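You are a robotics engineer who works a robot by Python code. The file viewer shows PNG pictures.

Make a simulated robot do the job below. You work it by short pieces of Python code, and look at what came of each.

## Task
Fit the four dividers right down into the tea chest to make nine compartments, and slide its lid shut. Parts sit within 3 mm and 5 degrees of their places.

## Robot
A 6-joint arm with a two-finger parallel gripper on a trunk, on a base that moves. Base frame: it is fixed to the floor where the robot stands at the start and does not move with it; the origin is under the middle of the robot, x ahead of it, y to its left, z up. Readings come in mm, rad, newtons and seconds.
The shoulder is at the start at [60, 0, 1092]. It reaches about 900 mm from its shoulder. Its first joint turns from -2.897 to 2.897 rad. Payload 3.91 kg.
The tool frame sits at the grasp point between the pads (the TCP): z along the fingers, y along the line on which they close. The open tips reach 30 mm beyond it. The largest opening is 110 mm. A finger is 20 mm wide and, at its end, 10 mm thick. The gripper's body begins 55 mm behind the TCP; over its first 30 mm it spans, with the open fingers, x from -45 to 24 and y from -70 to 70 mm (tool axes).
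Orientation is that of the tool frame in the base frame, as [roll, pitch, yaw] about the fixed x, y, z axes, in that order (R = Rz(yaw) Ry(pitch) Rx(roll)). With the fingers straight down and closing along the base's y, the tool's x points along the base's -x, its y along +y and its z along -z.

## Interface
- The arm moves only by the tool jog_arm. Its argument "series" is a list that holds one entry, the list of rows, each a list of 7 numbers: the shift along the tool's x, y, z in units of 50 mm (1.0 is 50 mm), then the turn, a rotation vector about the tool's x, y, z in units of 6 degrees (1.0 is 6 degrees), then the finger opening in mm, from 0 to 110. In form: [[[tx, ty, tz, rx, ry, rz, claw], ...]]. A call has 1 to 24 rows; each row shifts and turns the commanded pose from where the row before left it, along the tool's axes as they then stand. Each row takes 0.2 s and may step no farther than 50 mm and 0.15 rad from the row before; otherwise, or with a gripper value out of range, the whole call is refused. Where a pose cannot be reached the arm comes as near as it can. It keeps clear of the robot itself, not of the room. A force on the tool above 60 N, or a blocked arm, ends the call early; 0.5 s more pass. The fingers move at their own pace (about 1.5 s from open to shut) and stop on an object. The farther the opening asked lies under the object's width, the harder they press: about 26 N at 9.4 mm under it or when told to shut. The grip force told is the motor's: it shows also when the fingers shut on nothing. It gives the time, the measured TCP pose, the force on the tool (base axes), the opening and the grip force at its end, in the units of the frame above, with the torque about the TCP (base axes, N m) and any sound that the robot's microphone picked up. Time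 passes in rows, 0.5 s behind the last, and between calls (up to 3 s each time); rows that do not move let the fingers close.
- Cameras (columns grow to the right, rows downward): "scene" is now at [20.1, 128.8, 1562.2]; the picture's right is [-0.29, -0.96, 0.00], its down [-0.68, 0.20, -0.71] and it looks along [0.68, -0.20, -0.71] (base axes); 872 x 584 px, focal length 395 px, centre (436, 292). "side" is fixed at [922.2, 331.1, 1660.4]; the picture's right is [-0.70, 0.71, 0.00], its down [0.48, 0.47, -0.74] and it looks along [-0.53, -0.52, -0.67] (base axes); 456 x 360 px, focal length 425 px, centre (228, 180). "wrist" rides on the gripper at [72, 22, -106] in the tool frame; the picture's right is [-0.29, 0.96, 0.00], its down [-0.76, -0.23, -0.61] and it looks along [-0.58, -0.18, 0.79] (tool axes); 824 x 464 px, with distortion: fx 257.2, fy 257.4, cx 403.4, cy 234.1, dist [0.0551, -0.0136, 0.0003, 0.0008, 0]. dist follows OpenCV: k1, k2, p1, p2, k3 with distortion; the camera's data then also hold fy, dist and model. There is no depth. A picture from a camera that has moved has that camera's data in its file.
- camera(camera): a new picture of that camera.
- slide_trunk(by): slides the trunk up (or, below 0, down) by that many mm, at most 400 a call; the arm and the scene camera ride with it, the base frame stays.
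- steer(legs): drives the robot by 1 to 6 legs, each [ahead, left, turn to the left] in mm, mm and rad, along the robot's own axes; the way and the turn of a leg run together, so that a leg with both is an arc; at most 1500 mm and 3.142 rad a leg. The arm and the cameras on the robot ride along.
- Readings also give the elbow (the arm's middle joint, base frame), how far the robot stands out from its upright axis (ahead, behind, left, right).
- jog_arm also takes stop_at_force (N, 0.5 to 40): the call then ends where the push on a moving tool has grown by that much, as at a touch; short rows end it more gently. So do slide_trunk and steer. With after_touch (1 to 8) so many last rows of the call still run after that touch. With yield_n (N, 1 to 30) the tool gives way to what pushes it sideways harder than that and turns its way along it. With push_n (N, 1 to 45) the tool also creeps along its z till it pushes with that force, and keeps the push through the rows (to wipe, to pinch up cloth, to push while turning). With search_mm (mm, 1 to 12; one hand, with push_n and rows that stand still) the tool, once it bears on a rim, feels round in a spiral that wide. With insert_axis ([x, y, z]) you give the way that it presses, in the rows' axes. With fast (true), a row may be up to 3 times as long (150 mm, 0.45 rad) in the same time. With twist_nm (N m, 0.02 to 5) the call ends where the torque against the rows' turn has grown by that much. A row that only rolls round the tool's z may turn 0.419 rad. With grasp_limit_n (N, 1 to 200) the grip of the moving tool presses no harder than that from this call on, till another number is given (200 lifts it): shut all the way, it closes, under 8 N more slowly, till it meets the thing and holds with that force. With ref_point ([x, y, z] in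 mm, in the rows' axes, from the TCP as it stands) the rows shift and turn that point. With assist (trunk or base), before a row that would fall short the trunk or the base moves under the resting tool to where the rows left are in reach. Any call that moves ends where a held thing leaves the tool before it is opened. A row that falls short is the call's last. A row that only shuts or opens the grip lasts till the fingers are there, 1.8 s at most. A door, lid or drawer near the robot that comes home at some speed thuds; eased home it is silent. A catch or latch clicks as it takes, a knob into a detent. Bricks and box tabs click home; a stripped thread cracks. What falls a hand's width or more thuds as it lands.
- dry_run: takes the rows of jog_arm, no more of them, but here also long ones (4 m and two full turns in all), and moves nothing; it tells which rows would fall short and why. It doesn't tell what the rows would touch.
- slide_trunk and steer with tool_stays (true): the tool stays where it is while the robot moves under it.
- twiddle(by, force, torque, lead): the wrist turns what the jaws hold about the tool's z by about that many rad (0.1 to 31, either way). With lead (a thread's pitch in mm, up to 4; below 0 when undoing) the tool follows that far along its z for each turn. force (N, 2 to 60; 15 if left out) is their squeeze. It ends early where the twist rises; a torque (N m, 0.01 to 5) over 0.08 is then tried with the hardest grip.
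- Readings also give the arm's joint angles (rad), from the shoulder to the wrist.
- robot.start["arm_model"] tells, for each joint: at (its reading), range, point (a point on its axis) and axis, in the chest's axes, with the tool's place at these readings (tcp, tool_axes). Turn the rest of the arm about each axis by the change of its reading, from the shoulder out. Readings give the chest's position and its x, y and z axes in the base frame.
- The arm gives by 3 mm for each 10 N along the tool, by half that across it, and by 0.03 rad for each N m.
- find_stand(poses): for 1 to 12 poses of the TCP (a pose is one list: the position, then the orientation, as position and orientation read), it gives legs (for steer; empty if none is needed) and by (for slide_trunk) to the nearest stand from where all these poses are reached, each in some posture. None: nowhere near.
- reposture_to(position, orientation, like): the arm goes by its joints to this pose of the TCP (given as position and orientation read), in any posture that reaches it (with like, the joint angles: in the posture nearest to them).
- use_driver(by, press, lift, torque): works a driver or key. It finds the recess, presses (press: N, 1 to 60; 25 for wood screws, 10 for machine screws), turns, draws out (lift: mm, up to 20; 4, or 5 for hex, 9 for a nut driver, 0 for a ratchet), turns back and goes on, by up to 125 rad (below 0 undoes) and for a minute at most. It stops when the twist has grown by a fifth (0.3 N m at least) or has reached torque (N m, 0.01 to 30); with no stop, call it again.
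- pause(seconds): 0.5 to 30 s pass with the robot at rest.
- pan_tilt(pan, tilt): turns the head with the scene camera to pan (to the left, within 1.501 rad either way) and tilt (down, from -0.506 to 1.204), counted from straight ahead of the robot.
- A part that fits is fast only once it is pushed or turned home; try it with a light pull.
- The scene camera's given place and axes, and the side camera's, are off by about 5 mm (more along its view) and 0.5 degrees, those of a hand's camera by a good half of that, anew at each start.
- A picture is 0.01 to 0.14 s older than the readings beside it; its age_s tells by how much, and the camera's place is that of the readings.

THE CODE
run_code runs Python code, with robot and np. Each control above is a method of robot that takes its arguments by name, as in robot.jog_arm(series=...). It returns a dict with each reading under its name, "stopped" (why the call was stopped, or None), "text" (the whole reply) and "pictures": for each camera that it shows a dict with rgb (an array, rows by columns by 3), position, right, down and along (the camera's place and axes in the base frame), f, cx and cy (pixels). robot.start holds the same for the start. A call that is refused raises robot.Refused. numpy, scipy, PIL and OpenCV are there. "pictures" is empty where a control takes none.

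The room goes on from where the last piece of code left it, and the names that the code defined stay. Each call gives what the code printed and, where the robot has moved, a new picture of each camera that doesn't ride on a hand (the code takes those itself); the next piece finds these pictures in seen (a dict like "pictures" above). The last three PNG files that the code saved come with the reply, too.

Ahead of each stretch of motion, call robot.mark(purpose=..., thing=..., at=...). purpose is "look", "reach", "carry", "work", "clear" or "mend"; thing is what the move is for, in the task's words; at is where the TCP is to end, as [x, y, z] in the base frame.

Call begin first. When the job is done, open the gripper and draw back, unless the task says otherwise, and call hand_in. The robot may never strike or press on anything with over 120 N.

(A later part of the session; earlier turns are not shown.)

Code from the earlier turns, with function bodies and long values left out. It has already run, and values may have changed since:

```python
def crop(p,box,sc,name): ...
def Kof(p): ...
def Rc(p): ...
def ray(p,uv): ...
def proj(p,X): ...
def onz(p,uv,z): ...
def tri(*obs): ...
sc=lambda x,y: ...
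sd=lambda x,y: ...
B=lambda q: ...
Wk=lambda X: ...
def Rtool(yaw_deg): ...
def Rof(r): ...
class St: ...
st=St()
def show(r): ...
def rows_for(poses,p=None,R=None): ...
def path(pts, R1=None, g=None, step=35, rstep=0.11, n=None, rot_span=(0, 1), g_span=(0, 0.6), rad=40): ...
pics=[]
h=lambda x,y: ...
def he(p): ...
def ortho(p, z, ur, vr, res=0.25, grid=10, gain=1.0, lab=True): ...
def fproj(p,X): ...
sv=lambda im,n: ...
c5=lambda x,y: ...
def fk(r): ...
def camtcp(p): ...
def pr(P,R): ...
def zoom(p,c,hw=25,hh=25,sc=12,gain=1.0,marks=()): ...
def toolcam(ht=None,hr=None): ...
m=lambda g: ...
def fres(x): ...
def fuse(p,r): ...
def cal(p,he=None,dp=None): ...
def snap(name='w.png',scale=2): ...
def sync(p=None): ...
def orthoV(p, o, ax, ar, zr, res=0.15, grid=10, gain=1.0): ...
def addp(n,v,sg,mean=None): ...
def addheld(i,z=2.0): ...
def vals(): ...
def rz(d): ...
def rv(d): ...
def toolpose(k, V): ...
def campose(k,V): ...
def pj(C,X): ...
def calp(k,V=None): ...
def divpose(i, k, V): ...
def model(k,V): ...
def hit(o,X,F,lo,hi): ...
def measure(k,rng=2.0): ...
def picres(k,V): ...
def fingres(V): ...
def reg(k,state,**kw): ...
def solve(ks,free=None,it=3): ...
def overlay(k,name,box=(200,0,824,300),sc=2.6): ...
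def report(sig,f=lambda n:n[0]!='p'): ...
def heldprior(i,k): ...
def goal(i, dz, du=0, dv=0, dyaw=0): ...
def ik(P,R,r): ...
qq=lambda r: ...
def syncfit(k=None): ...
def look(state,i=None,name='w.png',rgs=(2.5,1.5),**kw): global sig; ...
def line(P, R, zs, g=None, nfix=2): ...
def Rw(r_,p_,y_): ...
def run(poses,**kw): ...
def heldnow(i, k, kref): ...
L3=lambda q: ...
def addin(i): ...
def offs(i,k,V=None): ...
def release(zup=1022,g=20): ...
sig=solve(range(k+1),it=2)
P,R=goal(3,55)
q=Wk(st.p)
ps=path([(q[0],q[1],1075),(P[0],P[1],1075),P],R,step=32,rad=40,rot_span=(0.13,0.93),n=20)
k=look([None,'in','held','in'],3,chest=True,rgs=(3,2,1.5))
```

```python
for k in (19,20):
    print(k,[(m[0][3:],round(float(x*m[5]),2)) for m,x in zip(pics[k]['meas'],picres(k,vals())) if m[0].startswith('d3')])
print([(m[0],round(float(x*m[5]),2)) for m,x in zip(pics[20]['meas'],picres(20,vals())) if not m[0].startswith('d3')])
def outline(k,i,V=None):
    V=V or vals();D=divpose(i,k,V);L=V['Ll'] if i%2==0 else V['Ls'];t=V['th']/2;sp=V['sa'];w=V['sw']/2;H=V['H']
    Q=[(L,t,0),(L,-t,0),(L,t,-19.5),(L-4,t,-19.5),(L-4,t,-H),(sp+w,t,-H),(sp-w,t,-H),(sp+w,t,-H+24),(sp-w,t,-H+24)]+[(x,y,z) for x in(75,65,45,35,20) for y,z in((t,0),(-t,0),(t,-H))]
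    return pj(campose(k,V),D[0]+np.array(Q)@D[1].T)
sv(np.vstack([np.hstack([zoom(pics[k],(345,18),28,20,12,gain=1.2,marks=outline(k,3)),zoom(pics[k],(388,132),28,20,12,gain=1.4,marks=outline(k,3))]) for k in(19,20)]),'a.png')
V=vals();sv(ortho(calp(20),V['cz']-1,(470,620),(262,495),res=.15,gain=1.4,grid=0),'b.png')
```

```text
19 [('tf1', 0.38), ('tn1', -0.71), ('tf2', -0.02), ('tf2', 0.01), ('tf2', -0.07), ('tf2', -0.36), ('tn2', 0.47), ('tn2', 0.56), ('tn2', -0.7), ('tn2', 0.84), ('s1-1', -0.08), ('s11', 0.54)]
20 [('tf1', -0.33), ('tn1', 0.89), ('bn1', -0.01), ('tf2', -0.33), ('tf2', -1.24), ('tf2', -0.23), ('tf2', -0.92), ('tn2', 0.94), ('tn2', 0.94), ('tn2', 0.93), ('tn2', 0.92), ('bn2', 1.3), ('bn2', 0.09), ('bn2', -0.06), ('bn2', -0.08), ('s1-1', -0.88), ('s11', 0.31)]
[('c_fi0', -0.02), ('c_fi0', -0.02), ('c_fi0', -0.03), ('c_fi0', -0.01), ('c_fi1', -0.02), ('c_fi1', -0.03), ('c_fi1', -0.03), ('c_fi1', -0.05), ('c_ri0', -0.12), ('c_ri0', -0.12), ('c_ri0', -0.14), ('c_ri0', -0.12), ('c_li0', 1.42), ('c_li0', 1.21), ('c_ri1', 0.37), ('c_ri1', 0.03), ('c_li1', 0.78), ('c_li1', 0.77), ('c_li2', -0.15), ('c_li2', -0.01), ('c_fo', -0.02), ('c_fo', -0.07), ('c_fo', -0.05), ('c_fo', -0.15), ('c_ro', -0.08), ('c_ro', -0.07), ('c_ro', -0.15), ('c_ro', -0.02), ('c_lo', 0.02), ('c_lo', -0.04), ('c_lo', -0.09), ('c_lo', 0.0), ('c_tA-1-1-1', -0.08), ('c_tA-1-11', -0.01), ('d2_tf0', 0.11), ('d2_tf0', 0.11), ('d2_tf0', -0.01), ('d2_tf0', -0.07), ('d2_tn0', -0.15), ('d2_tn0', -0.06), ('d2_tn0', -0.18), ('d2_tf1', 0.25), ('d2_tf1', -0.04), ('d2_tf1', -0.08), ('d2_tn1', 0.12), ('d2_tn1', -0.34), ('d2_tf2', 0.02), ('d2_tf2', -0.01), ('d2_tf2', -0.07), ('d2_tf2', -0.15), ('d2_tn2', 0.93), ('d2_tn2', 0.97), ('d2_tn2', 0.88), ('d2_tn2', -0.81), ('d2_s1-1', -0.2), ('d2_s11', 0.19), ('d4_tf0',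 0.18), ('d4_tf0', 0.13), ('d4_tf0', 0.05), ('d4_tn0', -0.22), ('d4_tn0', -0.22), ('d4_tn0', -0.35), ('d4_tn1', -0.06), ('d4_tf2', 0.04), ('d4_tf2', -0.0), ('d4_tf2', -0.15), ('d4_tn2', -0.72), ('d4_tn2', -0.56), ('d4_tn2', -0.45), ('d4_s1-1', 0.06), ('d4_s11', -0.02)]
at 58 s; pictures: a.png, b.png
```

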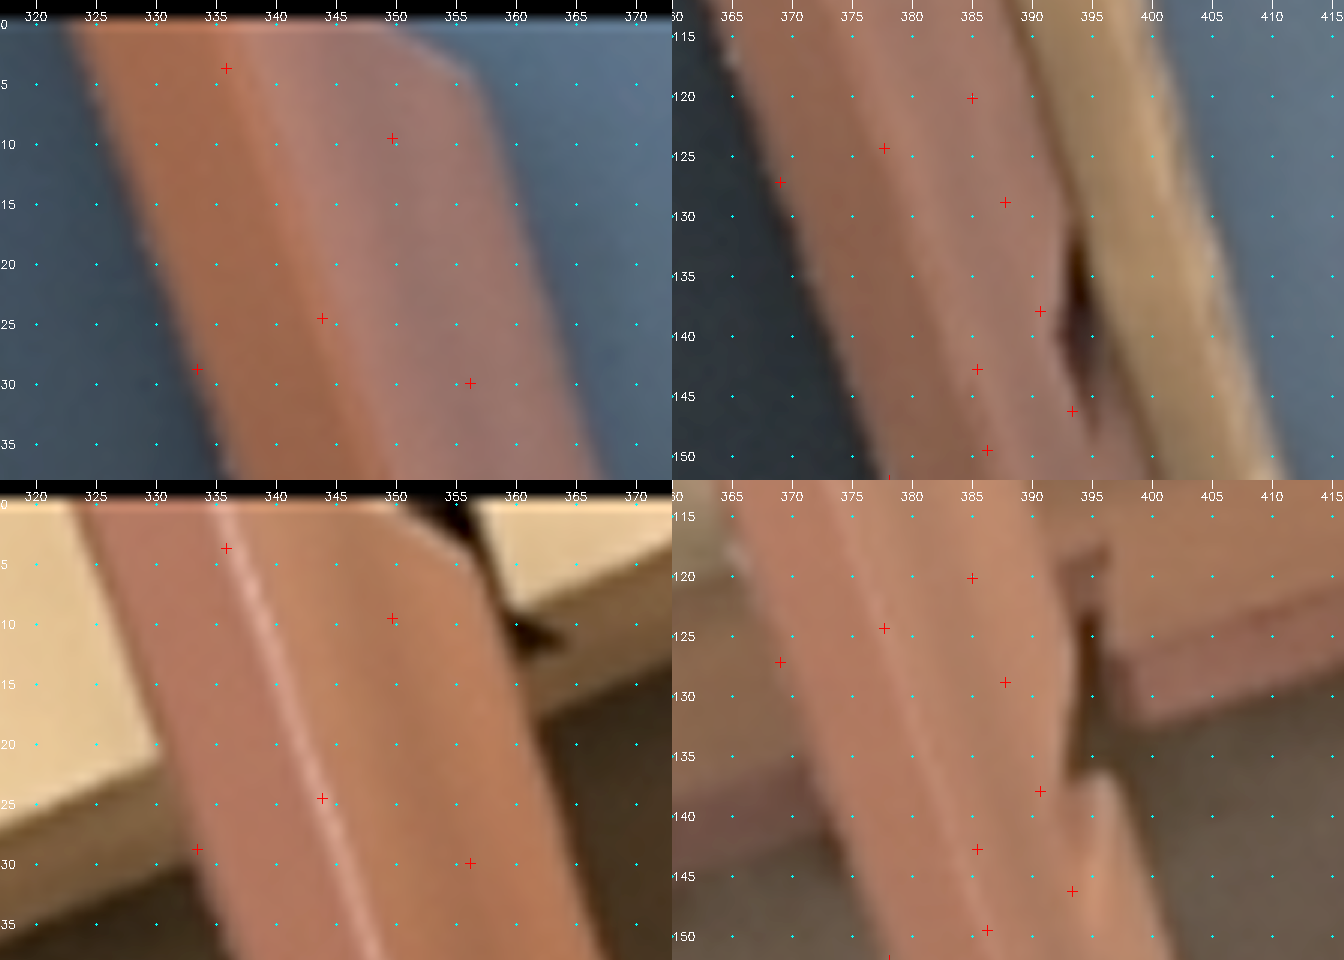

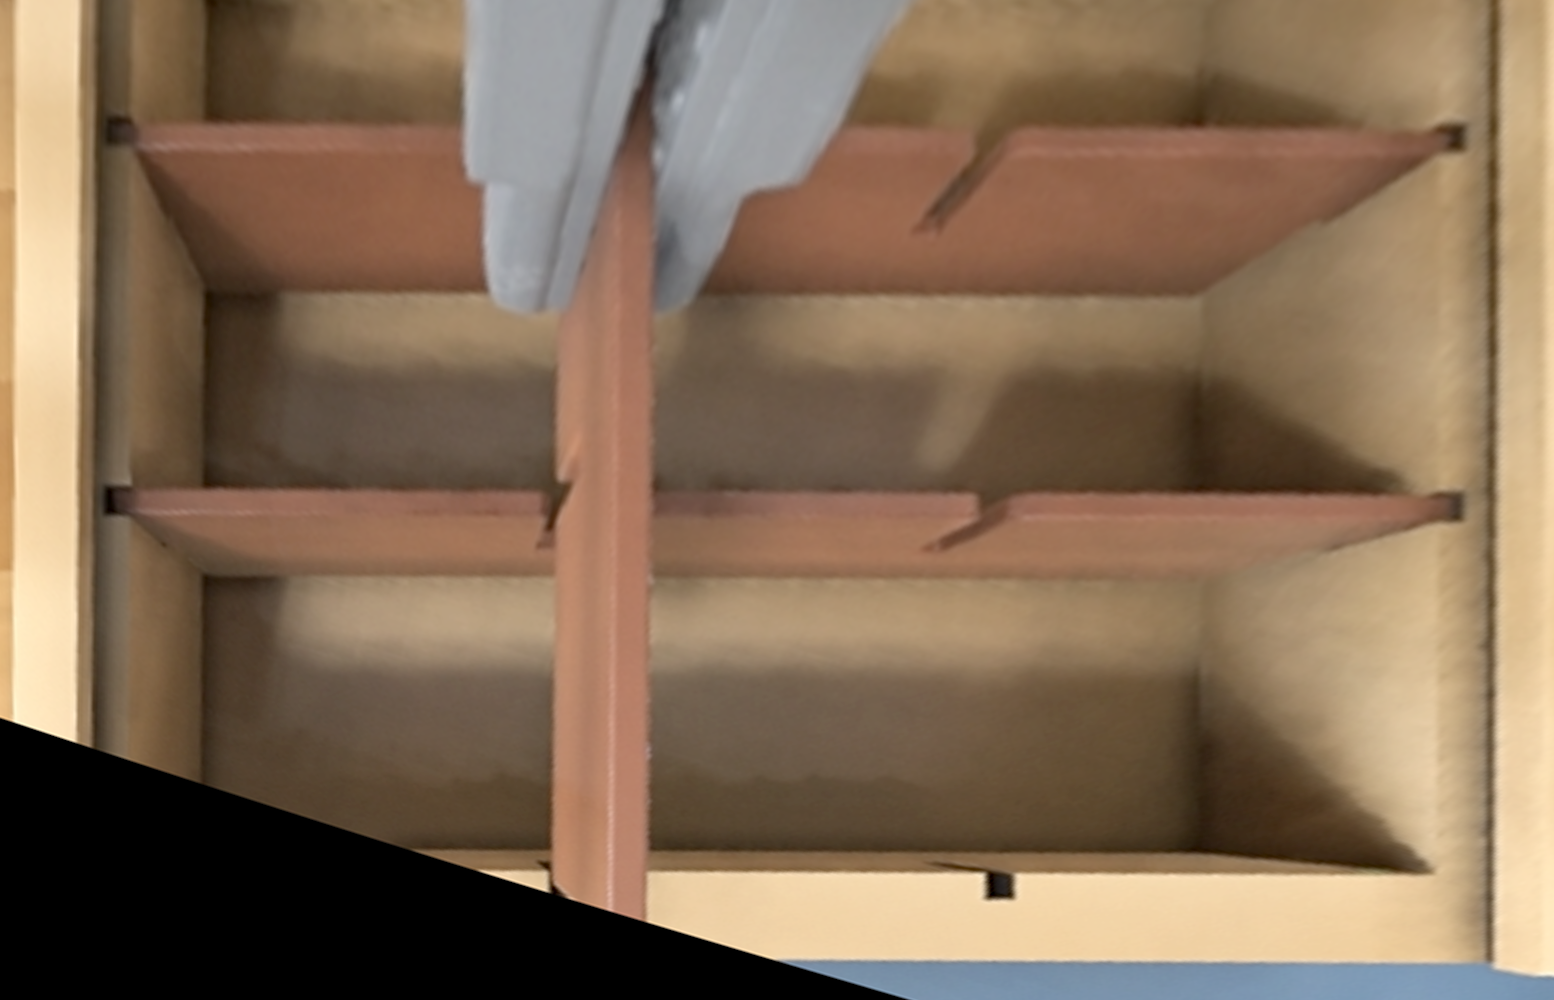

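```python
V=vals()
for k in(19,20):
    D=divpose(3,k,V);C=campose(k,V)
    print(pj(C,D[0]+np.array([(82.1,-1.8,-48),(83.1,-1.8,-48),(82.1,-1.8,-30),(V['sa']+2.6,-1.8,-46),(V['sa']-2.6,-1.8,-46),(V['sa']+2.6,-1.8,-24),(V['sa']-2.6,-1.8,-24)])@D[1].T))
print(Wk(onz(calp(19),(356.3,3.8),922.3)),V['r3v'],V['sa'],V['A'])
for k in range(len(pics)):
    pics[k]['drop']=tuple(pics[k].get('drop',()))+tuple('d%d_tn'%i for i in(1,2,3,4) if pics[k]['state'][i]=='held')
    measure(k,1.5)
pics[20]['drop']+=('c_li0','c_li1');measure(20,1.5)
sig=solve(range(21),it=3);report(sig);offs(3,20)
```

```text
[[356.7    6.23]
 [355.78   3.18]
 [350.01   2.55]
 [393.51 128.75]
 [396.34 138.  ]
 [392.11 141.73]
 [395.35 151.86]]
[[356.7    6.23]
 [355.78   3.18]
 [350.01   2.55]
 [393.51 128.75]
 [396.34 138.  ]
 [392.11 141.73]
 [395.35 151.86]]
[543.    32.42 922.3 ] 115.19031491164658 27.59958003379987 82.65053704458505
he0=-3.46(0.20) he1=-2.32(0.14) he2=3.14(0.42) he3=0.23(0.03) he4=-0.06(0.02) he5=-0.06(0.06) fg=0.46(0.16) bias=0.05(0.02) cu=571.86(0.13) cv=377.68(0.18) cz=978.66(0.40) cyaw=-0.21(0.07) A=82.64(0.12) Bh=97.49(0.14) sa=27.61(0.05) sb=32.50(0.05) tw=12.94(0.03) ht=10.80(0.04) lp=4.01(0.07) nw=4.80(0.03) nd=4.00(1.00) nh=19.98(3.00) H=49.40(0.80) th=3.53(0.02) sw=5.31(0.05) Ll=100.92(0.20) Ls=86.19(0.15) zr=970.73(0.44) sd=23.98(1.50) r1u=465.85(0.18) r1v=115.72(0.24) r1yaw=-0.18(0.07) r2u=505.97(0.16) r2v=115.42(0.22) r2yaw=-0.24(0.07) r3u=545.67(0.15) r3v=115.19(0.23) r3yaw=-0.22(0.07) r4u=585.61(0.16) r4v=115.21(0.26) r4yaw=-0.20(0.08) h4x=0.31(0.15) h4y=-0.11(0.11) h4z=0.67(0.27) h4rx=-0.10(0.11) h4ry=0.28(0.10) h4rz=0.04(0.07) i4u=0.11(0.10) i4v=0.49(0.06) i4z=-1.88(0.16) i4yaw=0.04(0.03) h2x=0.60(0.16) h2y=-0.23(0.11) h2z=1.77(0.28) h2rx=-0.18(0.11) h2ry=0.01(0.10) h2rz=-0.03(0.08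) i2u=-0.15(0.22) i2v=0.09(0.45) i2z=-0.35(0.80) i2yaw=0.03(0.04) h3x=0.71(0.22) h3y=-0.15(0.12) h3z=0.88(0.28) h3rx=0.26(0.11) h3ry=-0.11(0.10) h3rz=0.10(0.09)
   ear+ off [-1.18  0.59] z over ledge 34.6
   ear- off [-1.18 -0.45] z over ledge 35.3
   bottom mid off [-1.07 -0.02] z over ledge 6.0
at 58 s; pictures: none, as the robot has not moved
```

```python
addp('h3x',1.1,.15);solve(range(21),it=2)
P,R=goal(3,23,du=0.5,dv=0.3,dyaw=0.28);print(pr(B(P),R),vals()['h3x'])
zs=np.r_[1033.3,1032.5,np.arange(1031.4,1023,-1.2),np.linspace(1021.5,1012,4),np.linspace(1010.3,P[2],6)]
r=run(line(P,R,zs,nfix=1),stop_at_force=3.5)
k=look([None,'in','held','in'],3,chest=True,drop=('d3_tn','c_li0','c_li1'))
```

```text
[ 573.61  410.58 1002.43][  -0.22   -0.12 -179.86] 1.1181524349020986
t 62.9 uvz [ 573.05  410.88 1003.5 ] rpy [   0.09    0.11 -179.84] F [ 0.21 -0.45 -0.2 ] T [0.   0.   0.03] gap 3.6 25.7 stop None
   aim [ 573.61  410.58 1002.43][  -0.22   -0.12 -179.86] fk [ 574.01  410.63 1003.06][   0.01    0.01 -179.87] meanF  []
pic 21 cam [ 573.81  409.54 1003.26][ -0.06   0.06 179.99] fk [ 574.01  410.63 1003.06][   0.01    0.01 -179.87] fused [ 573.77  410.46 1003.19][   0.01    0.04 -179.89]
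  n 78 med 0.43 dp [-0.37 -0.21 -0.15  0.03  0.   -0.05]
  tool [ 573.41  410.25 1003.04][  -0.02    0.04 -179.94]
   ear+ off [ 0.26 -0.45] z over ledge 3.3
   ear- off [0.26 0.31] z over ledge 3.8
   bottom mid off [ 0.33 -0.18] z over ledge -25.5
at 63 s; pictures: scene, side, w.png
```

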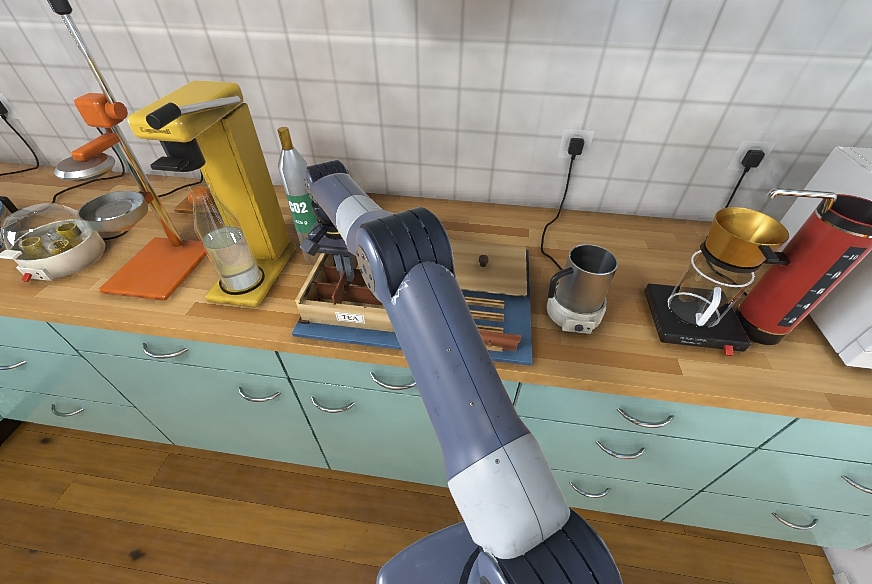

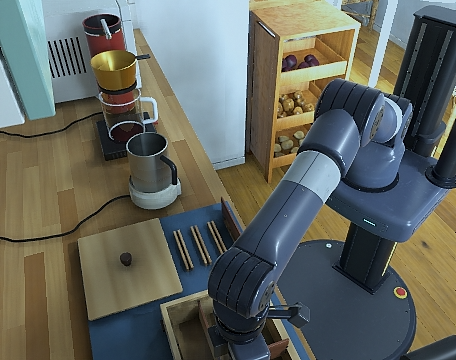

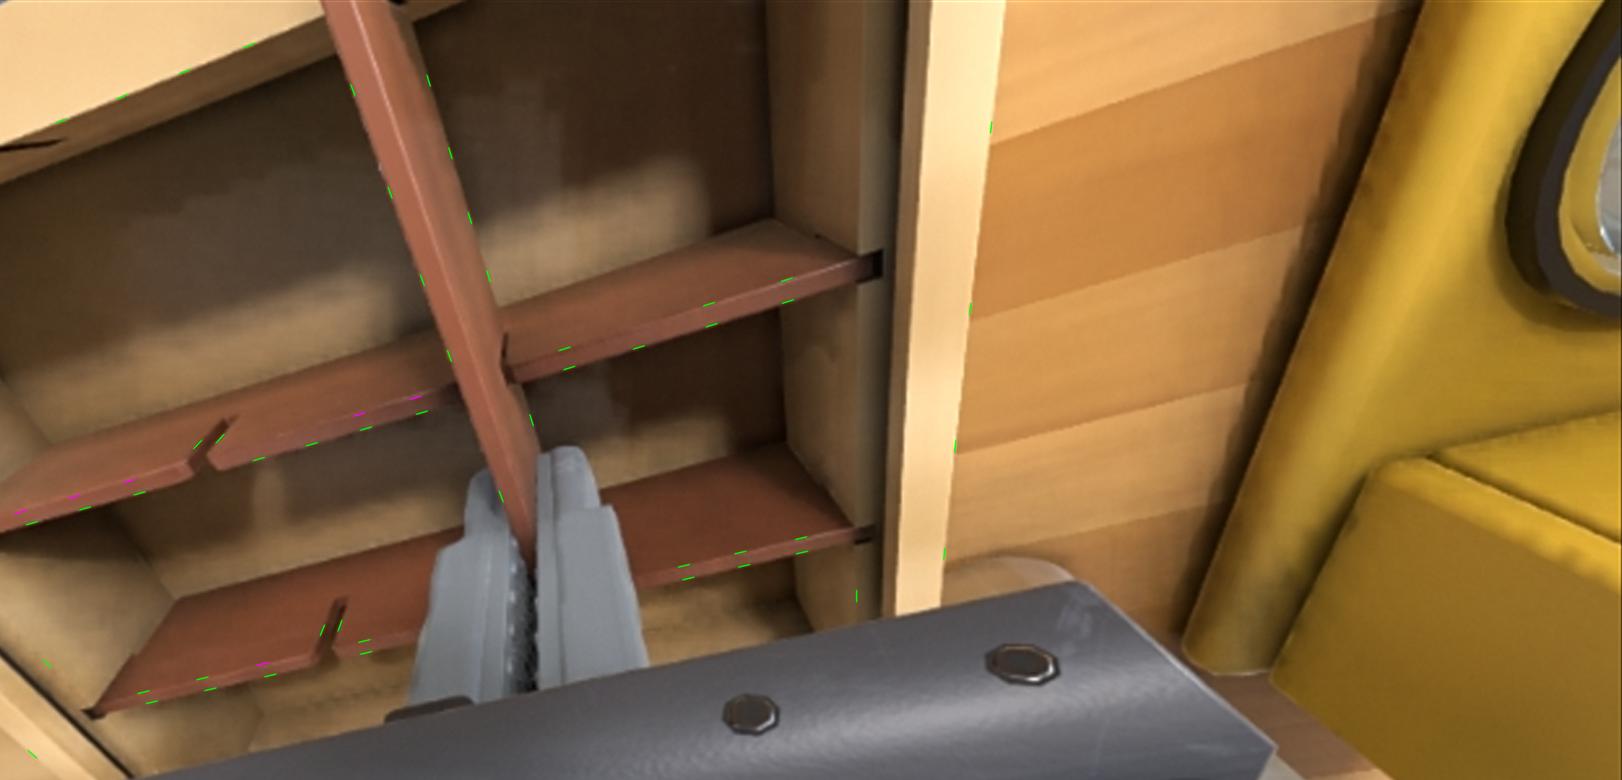

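```python
zs=np.r_[np.arange(1001.6,996.5,-1.0),np.linspace(996,982,6),np.arange(980.7,974.5,-1.0)]
P=Wk(st.p)+(-0.15,0.1,0)
r=run(line(P,Rw(-0.22,-0.12,179.9),zs,nfix=1),stop_at_force=5)
k=look([None,'in','held','in'],3,chest=True,drop=('d3_tn','c_li0','c_li1'))
```

```text
t 65.1 uvz [ 573.08  410.34 1000.2 ] rpy [ -0.26  -0.11 179.81] F [0.63 0.3  0.5 ] T [-0.   -0.01  0.02] gap 3.6 25.9 stop stopped in row 9: the force on the tool changed by as much as was asked; the commanded pose now lies on the row's line, as far along as the tool got
   aim [573.46 410.68 999.36][ -0.22  -0.12 179.9 ] fk [573.35 411.41 999.36][ -0.25  -0.11 179.87] meanF  []
pic 22 cam [574.02 410.71 998.86][ -0.26  -0.2  179.71] fk [573.35 411.41 999.36][ -0.25  -0.11 179.87] fused [573.43 411.06 999.43][ -0.25  -0.13 179.82]
  n 78 med 0.79 dp [-0.24  0.02 -0.    0.09  0.04 -0.02]
  tool [573.19 411.07 999.43][ -0.34  -0.17 179.8 ]
   ear+ off [-0.05  0.92] z over ledge -0.1
   ear- off [-0.05  0.98] z over ledge -0.3
   bottom mid off [-0.09  1.  ] z over ledge -29.2
at 65 s; pictures: scene, side, w.png
```

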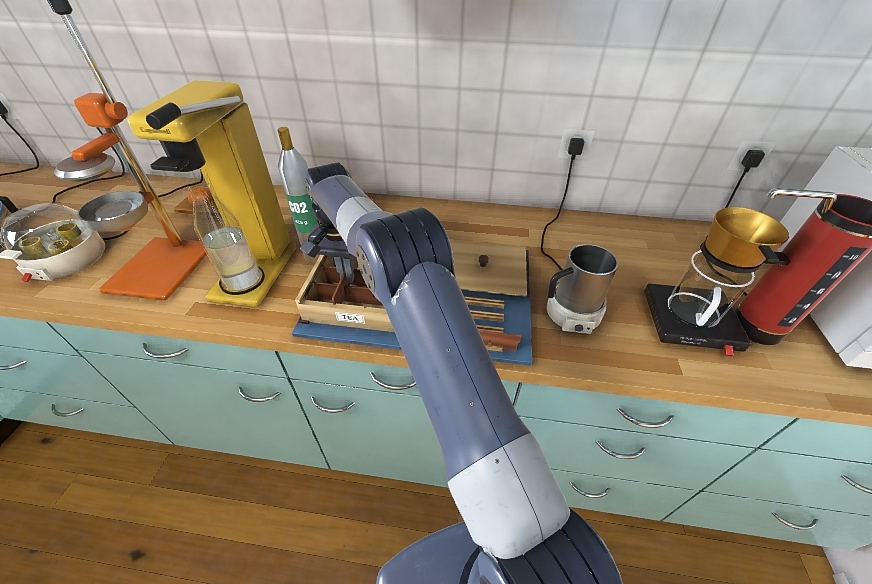

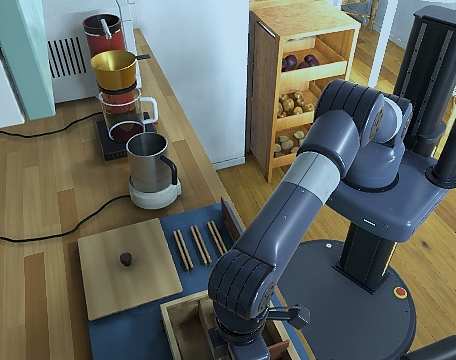

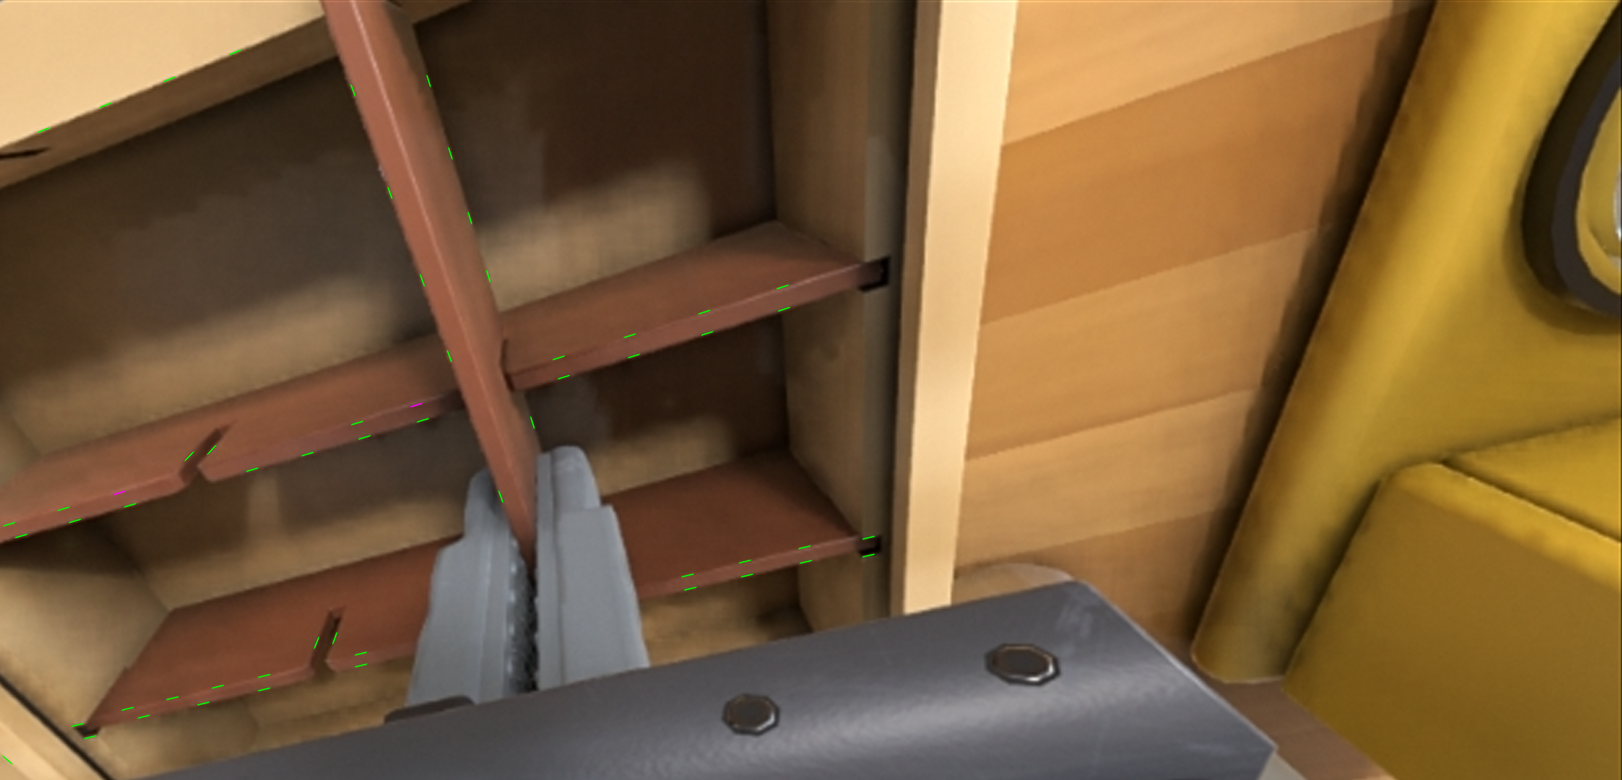

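```python
R=st.R
ps=[(B((573.4,v,z)),R,0) for v,z in [(410.3,999.3),(410.0,999.1),(409.85,998.8),(409.9,998.2),(410.05,997.3),(410.1,996.2)]]
ps+=[(B((573.4,410.15,z)),R,0) for z in np.r_[np.linspace(994.6,982,6),np.arange(980.7,974.5,-1.0)]]
r=run(ps,stop_at_force=5)
k=look([None,'in','held','in'],3,chest=True,drop=('d3_tn','c_li0','c_li1'))
```

```text
t 67.0 uvz [575.34 411.39 998.4 ] rpy [ -0.21  -0.17 179.81] F [-3.28 -0.54  0.5 ] T [0.01 0.04 0.03] gap 3.6 25.9 stop stopped in row 7: the force on the tool changed by as much as was asked; the commanded pose now lies on the row's line, as far along as the tool got
   aim [573.4  409.99 999.66][ -0.22  -0.12 179.9 ] fk [575.4  409.93 999.66][ -0.19  -0.19 179.76] meanF  []
pic 23 cam [573.23 409.8  998.24][ -0.15  -0.24 179.78] fk [575.4  409.93 999.66][ -0.19  -0.19 179.76] fused [574.95 410.2  999.12][ -0.18  -0.2  179.77]
  n 85 med 0.54 dp [-0.57 -0.28 -0.37  0.02  0.    0.02]
  tool [574.38 409.92 998.76][ -0.2   -0.2  179.79]
   ear+ off [ 1.05 -0.32] z over ledge -0.7
   ear- off [ 1.05 -0.27] z over ledge -1.0
   bottom mid off [ 1.01 -0.32] z over ledge -29.8
at 67 s; pictures: scene, side, w.png
```

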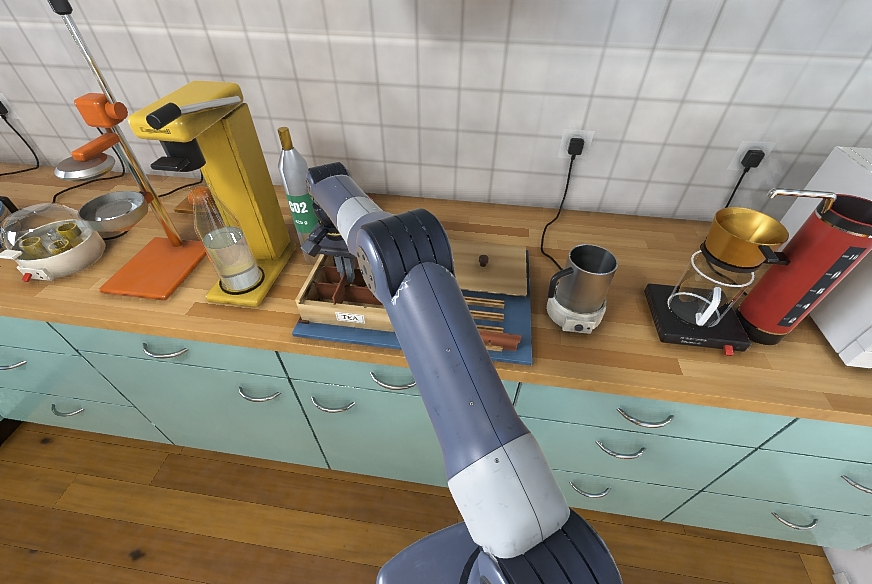

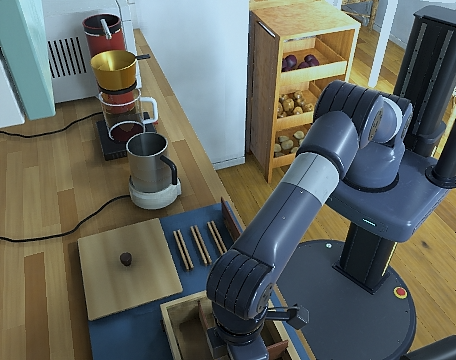

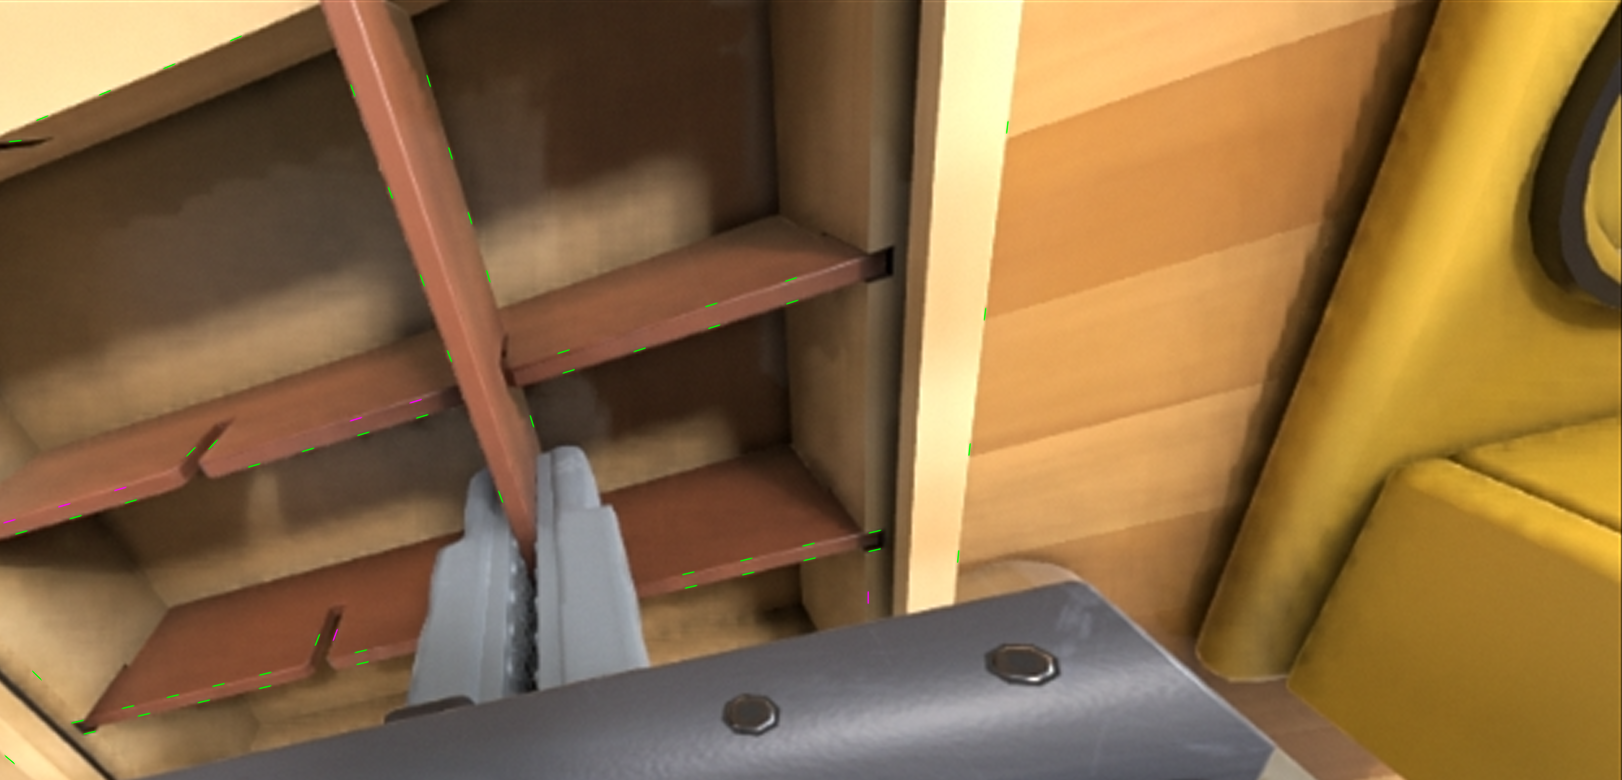

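```python
st.p=B((573.4,410.0,999.2));R=st.R
ps=[(B((u,410.1,z)),R,0) for u,z in [(572.9,998.8),(572.7,998.0),(572.7,997.0),(572.7,996.0)]]
ps+=[(B((572.8,410.15,z)),R,0) for z in np.r_[np.linspace(994.6,982,6),np.arange(980.7,974.5,-1.0)]]
r=run(ps,stop_at_force=6.5)
k=look([None,'in','held','in'],3,chest=True,drop=('d3_tn','c_li0','c_li1'))
```

```text
t 71.3 uvz [572.94 408.51 976.3 ] rpy [ -0.26  -0.17 179.81] F [ 2.1  -0.01  0.4 ] T [0.02 0.11 0.01] gap 3.6 26.0 stop stopped in row 17: the force on the tool changed by as much as was asked; the commanded pose now lies on the row's line, as far along as the tool got
   aim [572.8  410.15 978.53][ -0.22  -0.12 179.9 ] fk [573.25 410.21 978.53][ -0.31  -0.23 179.83] meanF  []
pic 24 cam [574.05 409.17 977.41][ -0.39  -0.28 179.72] fk [573.25 410.21 978.53][ -0.31  -0.23 179.83] fused [573.35 409.66 977.86][ -0.31  -0.23 179.81]
  n 80 med 0.84 dp [-0.05 -0.   -0.05  0.07 -0.   -0.09]
  tool [573.3  409.66 977.81][ -0.38  -0.22 179.72]
   ear+ off [-0.04 -0.38] z over ledge -21.7
   ear- off [-0.04 -0.56] z over ledge -22.0
   bottom mid off [-0.1 -0.4] z over ledge -50.9
at 71 s; pictures: scene, side, w.png
```

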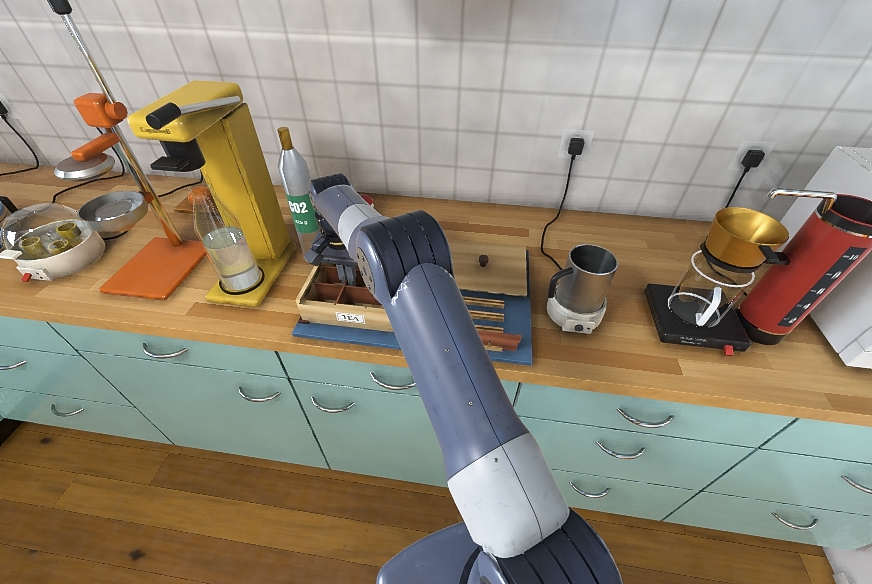

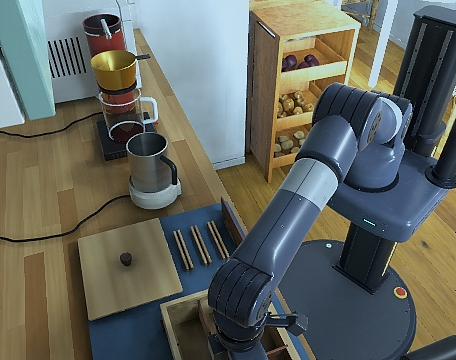

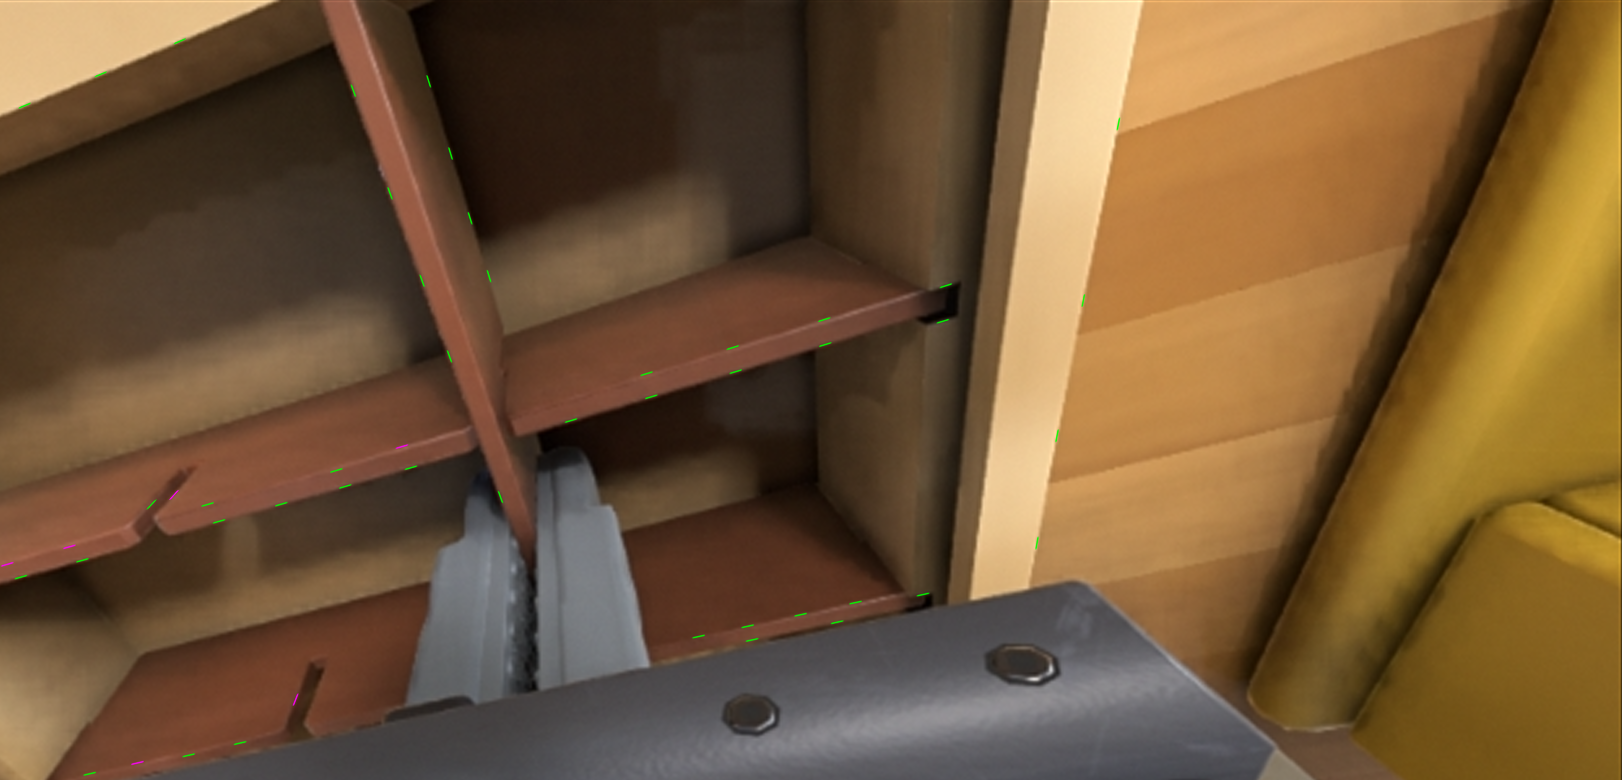

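```python
addin(3)
for j in(22,23,24): pics[j]['out']=True   # long dividers shifted within their play
robot.mark(purpose='clear',thing='first short divider',at=L3((572.8,410.1,1022)))
r=release()
robot.mark(purpose='reach',thing='second short divider (slots down)',at=L3((465.8,115.7,971.5)))
ps=path([(563,383,1060),(466.2,115.7,1060),(466.2,115.7,971.5)],Rw(0,0.0,-90.15),g=20,step=36,rad=45,n=18,rot_span=(0,.87))
print(np.abs(np.array(rows_for(ps))[:,5]).max()*np.radians(6))
r=run(ps)
k=look(['rack',None,None,None],rgs=(3,2,1.5));heldprior(1,k)
```

```text
t 73.5 uvz [ 573.93  412.28 1019.7 ] rpy [ -0.21  -0.17 179.81] F [ 0.21 -0.45  0.4 ] T [-0.01 -0.    0.  ] gap 19.4 0.2 stop None
   aim [ 572.8   410.15 1022.  ][ -0.22  -0.12 179.9 ] fk [ 575.28  411.24 1021.21][ -0.25  -0.11 179.77] meanF  []
0.13311969658684286
t 78.2 uvz [465.7  115.54 969.5 ] rpy [  0.15   0.11 -90.28] F [ 0.26 -0.32  0.  ] T [ 0.01 -0.   -0.02] gap 19.4 0.1 stop None
   aim [466.2 115.7 971.5][  0.     0.   -90.15] fk [465.57 114.91 968.62][ -0.03   0.12 -90.19] meanF  []
pic 25 cam [465.03 114.42 969.7 ][  0.05   0.14 -90.35] fk [465.57 114.91 968.62][ -0.03   0.12 -90.19] fused [465.49 114.94 969.01][  0.02   0.12 -90.24]
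  n 14 med 1.87 dp [ 0.17  0.34  0.01  0.01  0.01 -0.02]
  tool [465.66 115.28 969.02][  0.01   0.13 -90.26]
held prior [-0.36 -0.19 -1.7 ] [-0.01  0.13 -0.1 ]
at 78 s; pictures: scene, side, w.png
```

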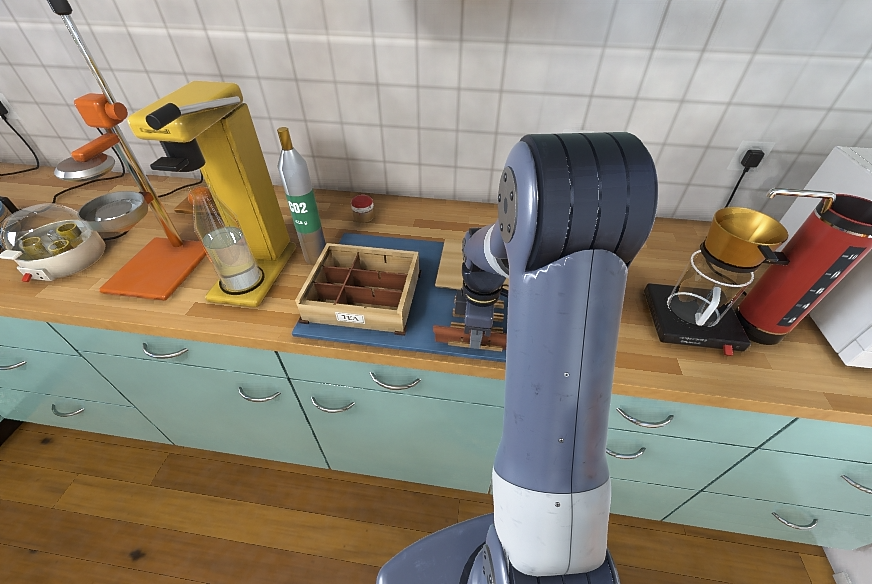

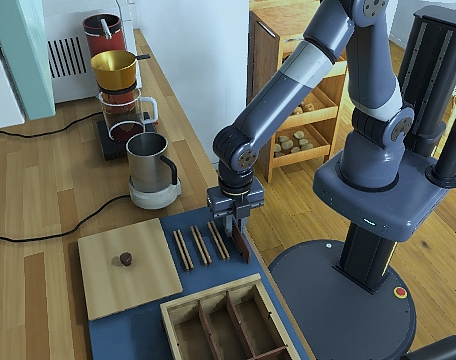

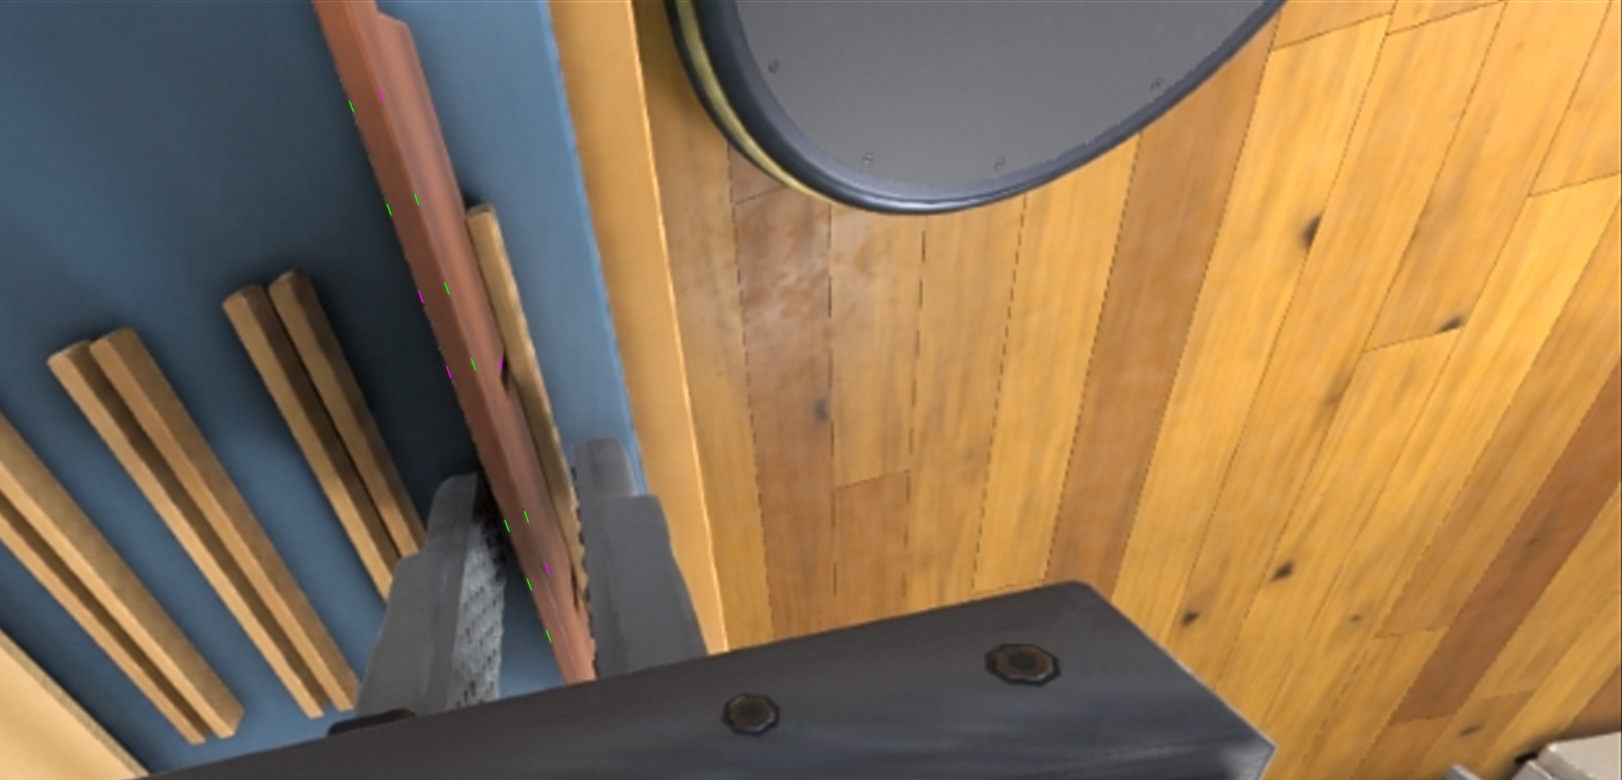

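```python
st.p=B((466.2,115.5,969.5))
r=run([(st.p+B((0,0,0.5)),st.R,0)]*3)
k=look(['held',None,None,None],nobot=True,drop=('d1_tn',));heldprior(1,k)
KS=lambda:[j for j in range(len(pics)) if 'state' in pics[j] and not pics[j].get('out')]
sig=solve(KS(),it=2);report(sig,lambda n:n[:2] in('h1','r1'))
assert 2<r['finger_gap']<4.5
P,R=goal(1,55);print(pr(B(P),R))
robot.mark(purpose='carry',thing='second short divider (slots down)',at=L3(goal(1,-1.8)[0]))
q=Wk(st.p)
ps=path([(q[0],q[1],1072),(P[0],P[1],1072),P],R@rv([0,0,-0.1]),step=32,rad=38,rot_span=(0.13,0.93),n=20);print(len(ps),np.abs(np.array(rows_for(ps))[:,5]).max()*np.radians(6))
r=run(ps)
# long dividers may have shifted in their play: measure them anew
for j in range(len(pics)):
    if pics[j]['state'][4]=='in':
        pics[j]['drop']=tuple(pics[j].get('drop',()))+('d4',)+(('d2',) if pics[j]['state'][2]=='in' else ());measure(j,1.5)
k=look(['held','in','in','in'],1,chest=True,rgs=(3,2,1.5),drop=('d1_tn',));report(sig,lambda n:n[0] in 'ci' or n[:2] in('h1','he'))
V=vals();D=divpose(1,k,V);mk=pj(campose(k,V),D[0]+np.array([(82.5,-1.8,-48),(82.5,-1.8,-30),(V['sa']+2.6,-1.8,-46),(V['sa']-2.6,-1.8,-46)])@D[1].T)
sv(np.hstack([zoom(pics[k],(350,20),28,20,12,gain=1.2,marks=mk),zoom(pics[k],(392,136),28,20,12,gain=1.4,marks=mk)]),'a.png')
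```

```text
t 79.4 uvz [464.82 116.01 970.7 ] rpy [  0.15   0.06 -90.28] F [ 0.95  0.33 -0.6 ] T [-0.01 -0.06  0.01] gap 3.4 26.4 stop None
   aim [466.2 115.5 970. ][  0.     0.   -90.15] fk [465.69 115.42 970.01][  0.13   0.16 -90.31] meanF [ 1.42 -0.27  0.24] []
pic 26 cam [465.22 115.29 970.32][  0.04   0.16 -90.29] fk [465.69 115.42 970.01][  0.13   0.16 -90.31] fused [465.42 115.51 970.21][  0.11   0.14 -90.3 ]
  n 7 med 0.52 dp [-0. -0.  0.  0. -0. -0.]
  tool [465.42 115.51 970.21][  0.11   0.14 -90.3 ]
held prior [-0.13 -0.41 -0.59] [-0.11  0.14 -0.14]
r1u=465.83(0.16) r1v=115.65(0.22) r1yaw=-0.17(0.07) h1x=0.01(0.25) h1y=-0.16(0.12) h1z=-0.58(0.28) h1rx=0.08(0.17) h1ry=0.14(0.10) h1rz=0.04(0.10)
[ 571.83  345.32 1033.13][ -0.08   0.14 179.83]
20 0.13078123571356112
t 83.7 uvz [ 570.07  347.7  1031.9 ] rpy [  0.03   0.23 179.93] F [ 0.18 -0.14  0.2 ] T [-0.02 -0.03  0.  ] gap 3.4 25.8 stop None
   aim [ 571.83  345.32 1033.13][ -0.08   0.14 179.93] fk [ 571.8   346.54 1032.53][  0.02   0.22 179.81] meanF  []
pic 27 cam [ 571.6   346.67 1032.83][ -0.06   0.28 179.72] fk [ 571.8   346.54 1032.53][  0.02   0.22 179.81] fused [ 571.41  346.8  1032.46][  0.01   0.24 179.81]
  n 80 med 0.80 dp [ 0.13  0.98  0.15  0.07 -0.   -0.04]
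  tool [ 571.54  347.78 1032.62][ -0.06   0.24 179.77]
   ear+ off [-0.21  2.77] z over ledge 34.0
   ear- off [-0.21  2.87] z over ledge 34.2
   bottom mid off [-0.17  2.82] z over ledge 5.1
he0=-3.10(0.16) he1=-2.26(0.13) he2=2.47(0.35) he3=0.20(0.03) he4=-0.05(0.02) he5=-0.04(0.06) cu=571.77(0.11) cv=377.45(0.12) cz=979.03(0.32) cyaw=-0.22(0.06) i4u=-0.61(0.43) i4v=-0.00(0.60) i4z=-1.65(0.73) i4yaw=0.01(0.07) i2u=-0.43(0.27) i2v=-0.54(0.31) i2z=-1.25(0.99) i2yaw=0.18(0.05) i3u=0.00(0.50) i3v=1.84(0.35) i3z=3.24(1.23) i3yaw=-0.13(0.08) h1x=0.12(0.20) h1y=-0.08(0.11) h1z=-0.52(0.28) h1rx=0.06(0.10) h1ry=0.15(0.10) h1rz=-0.03(0.08)
at 84 s; pictures: scene, side, w.png, a.png
```

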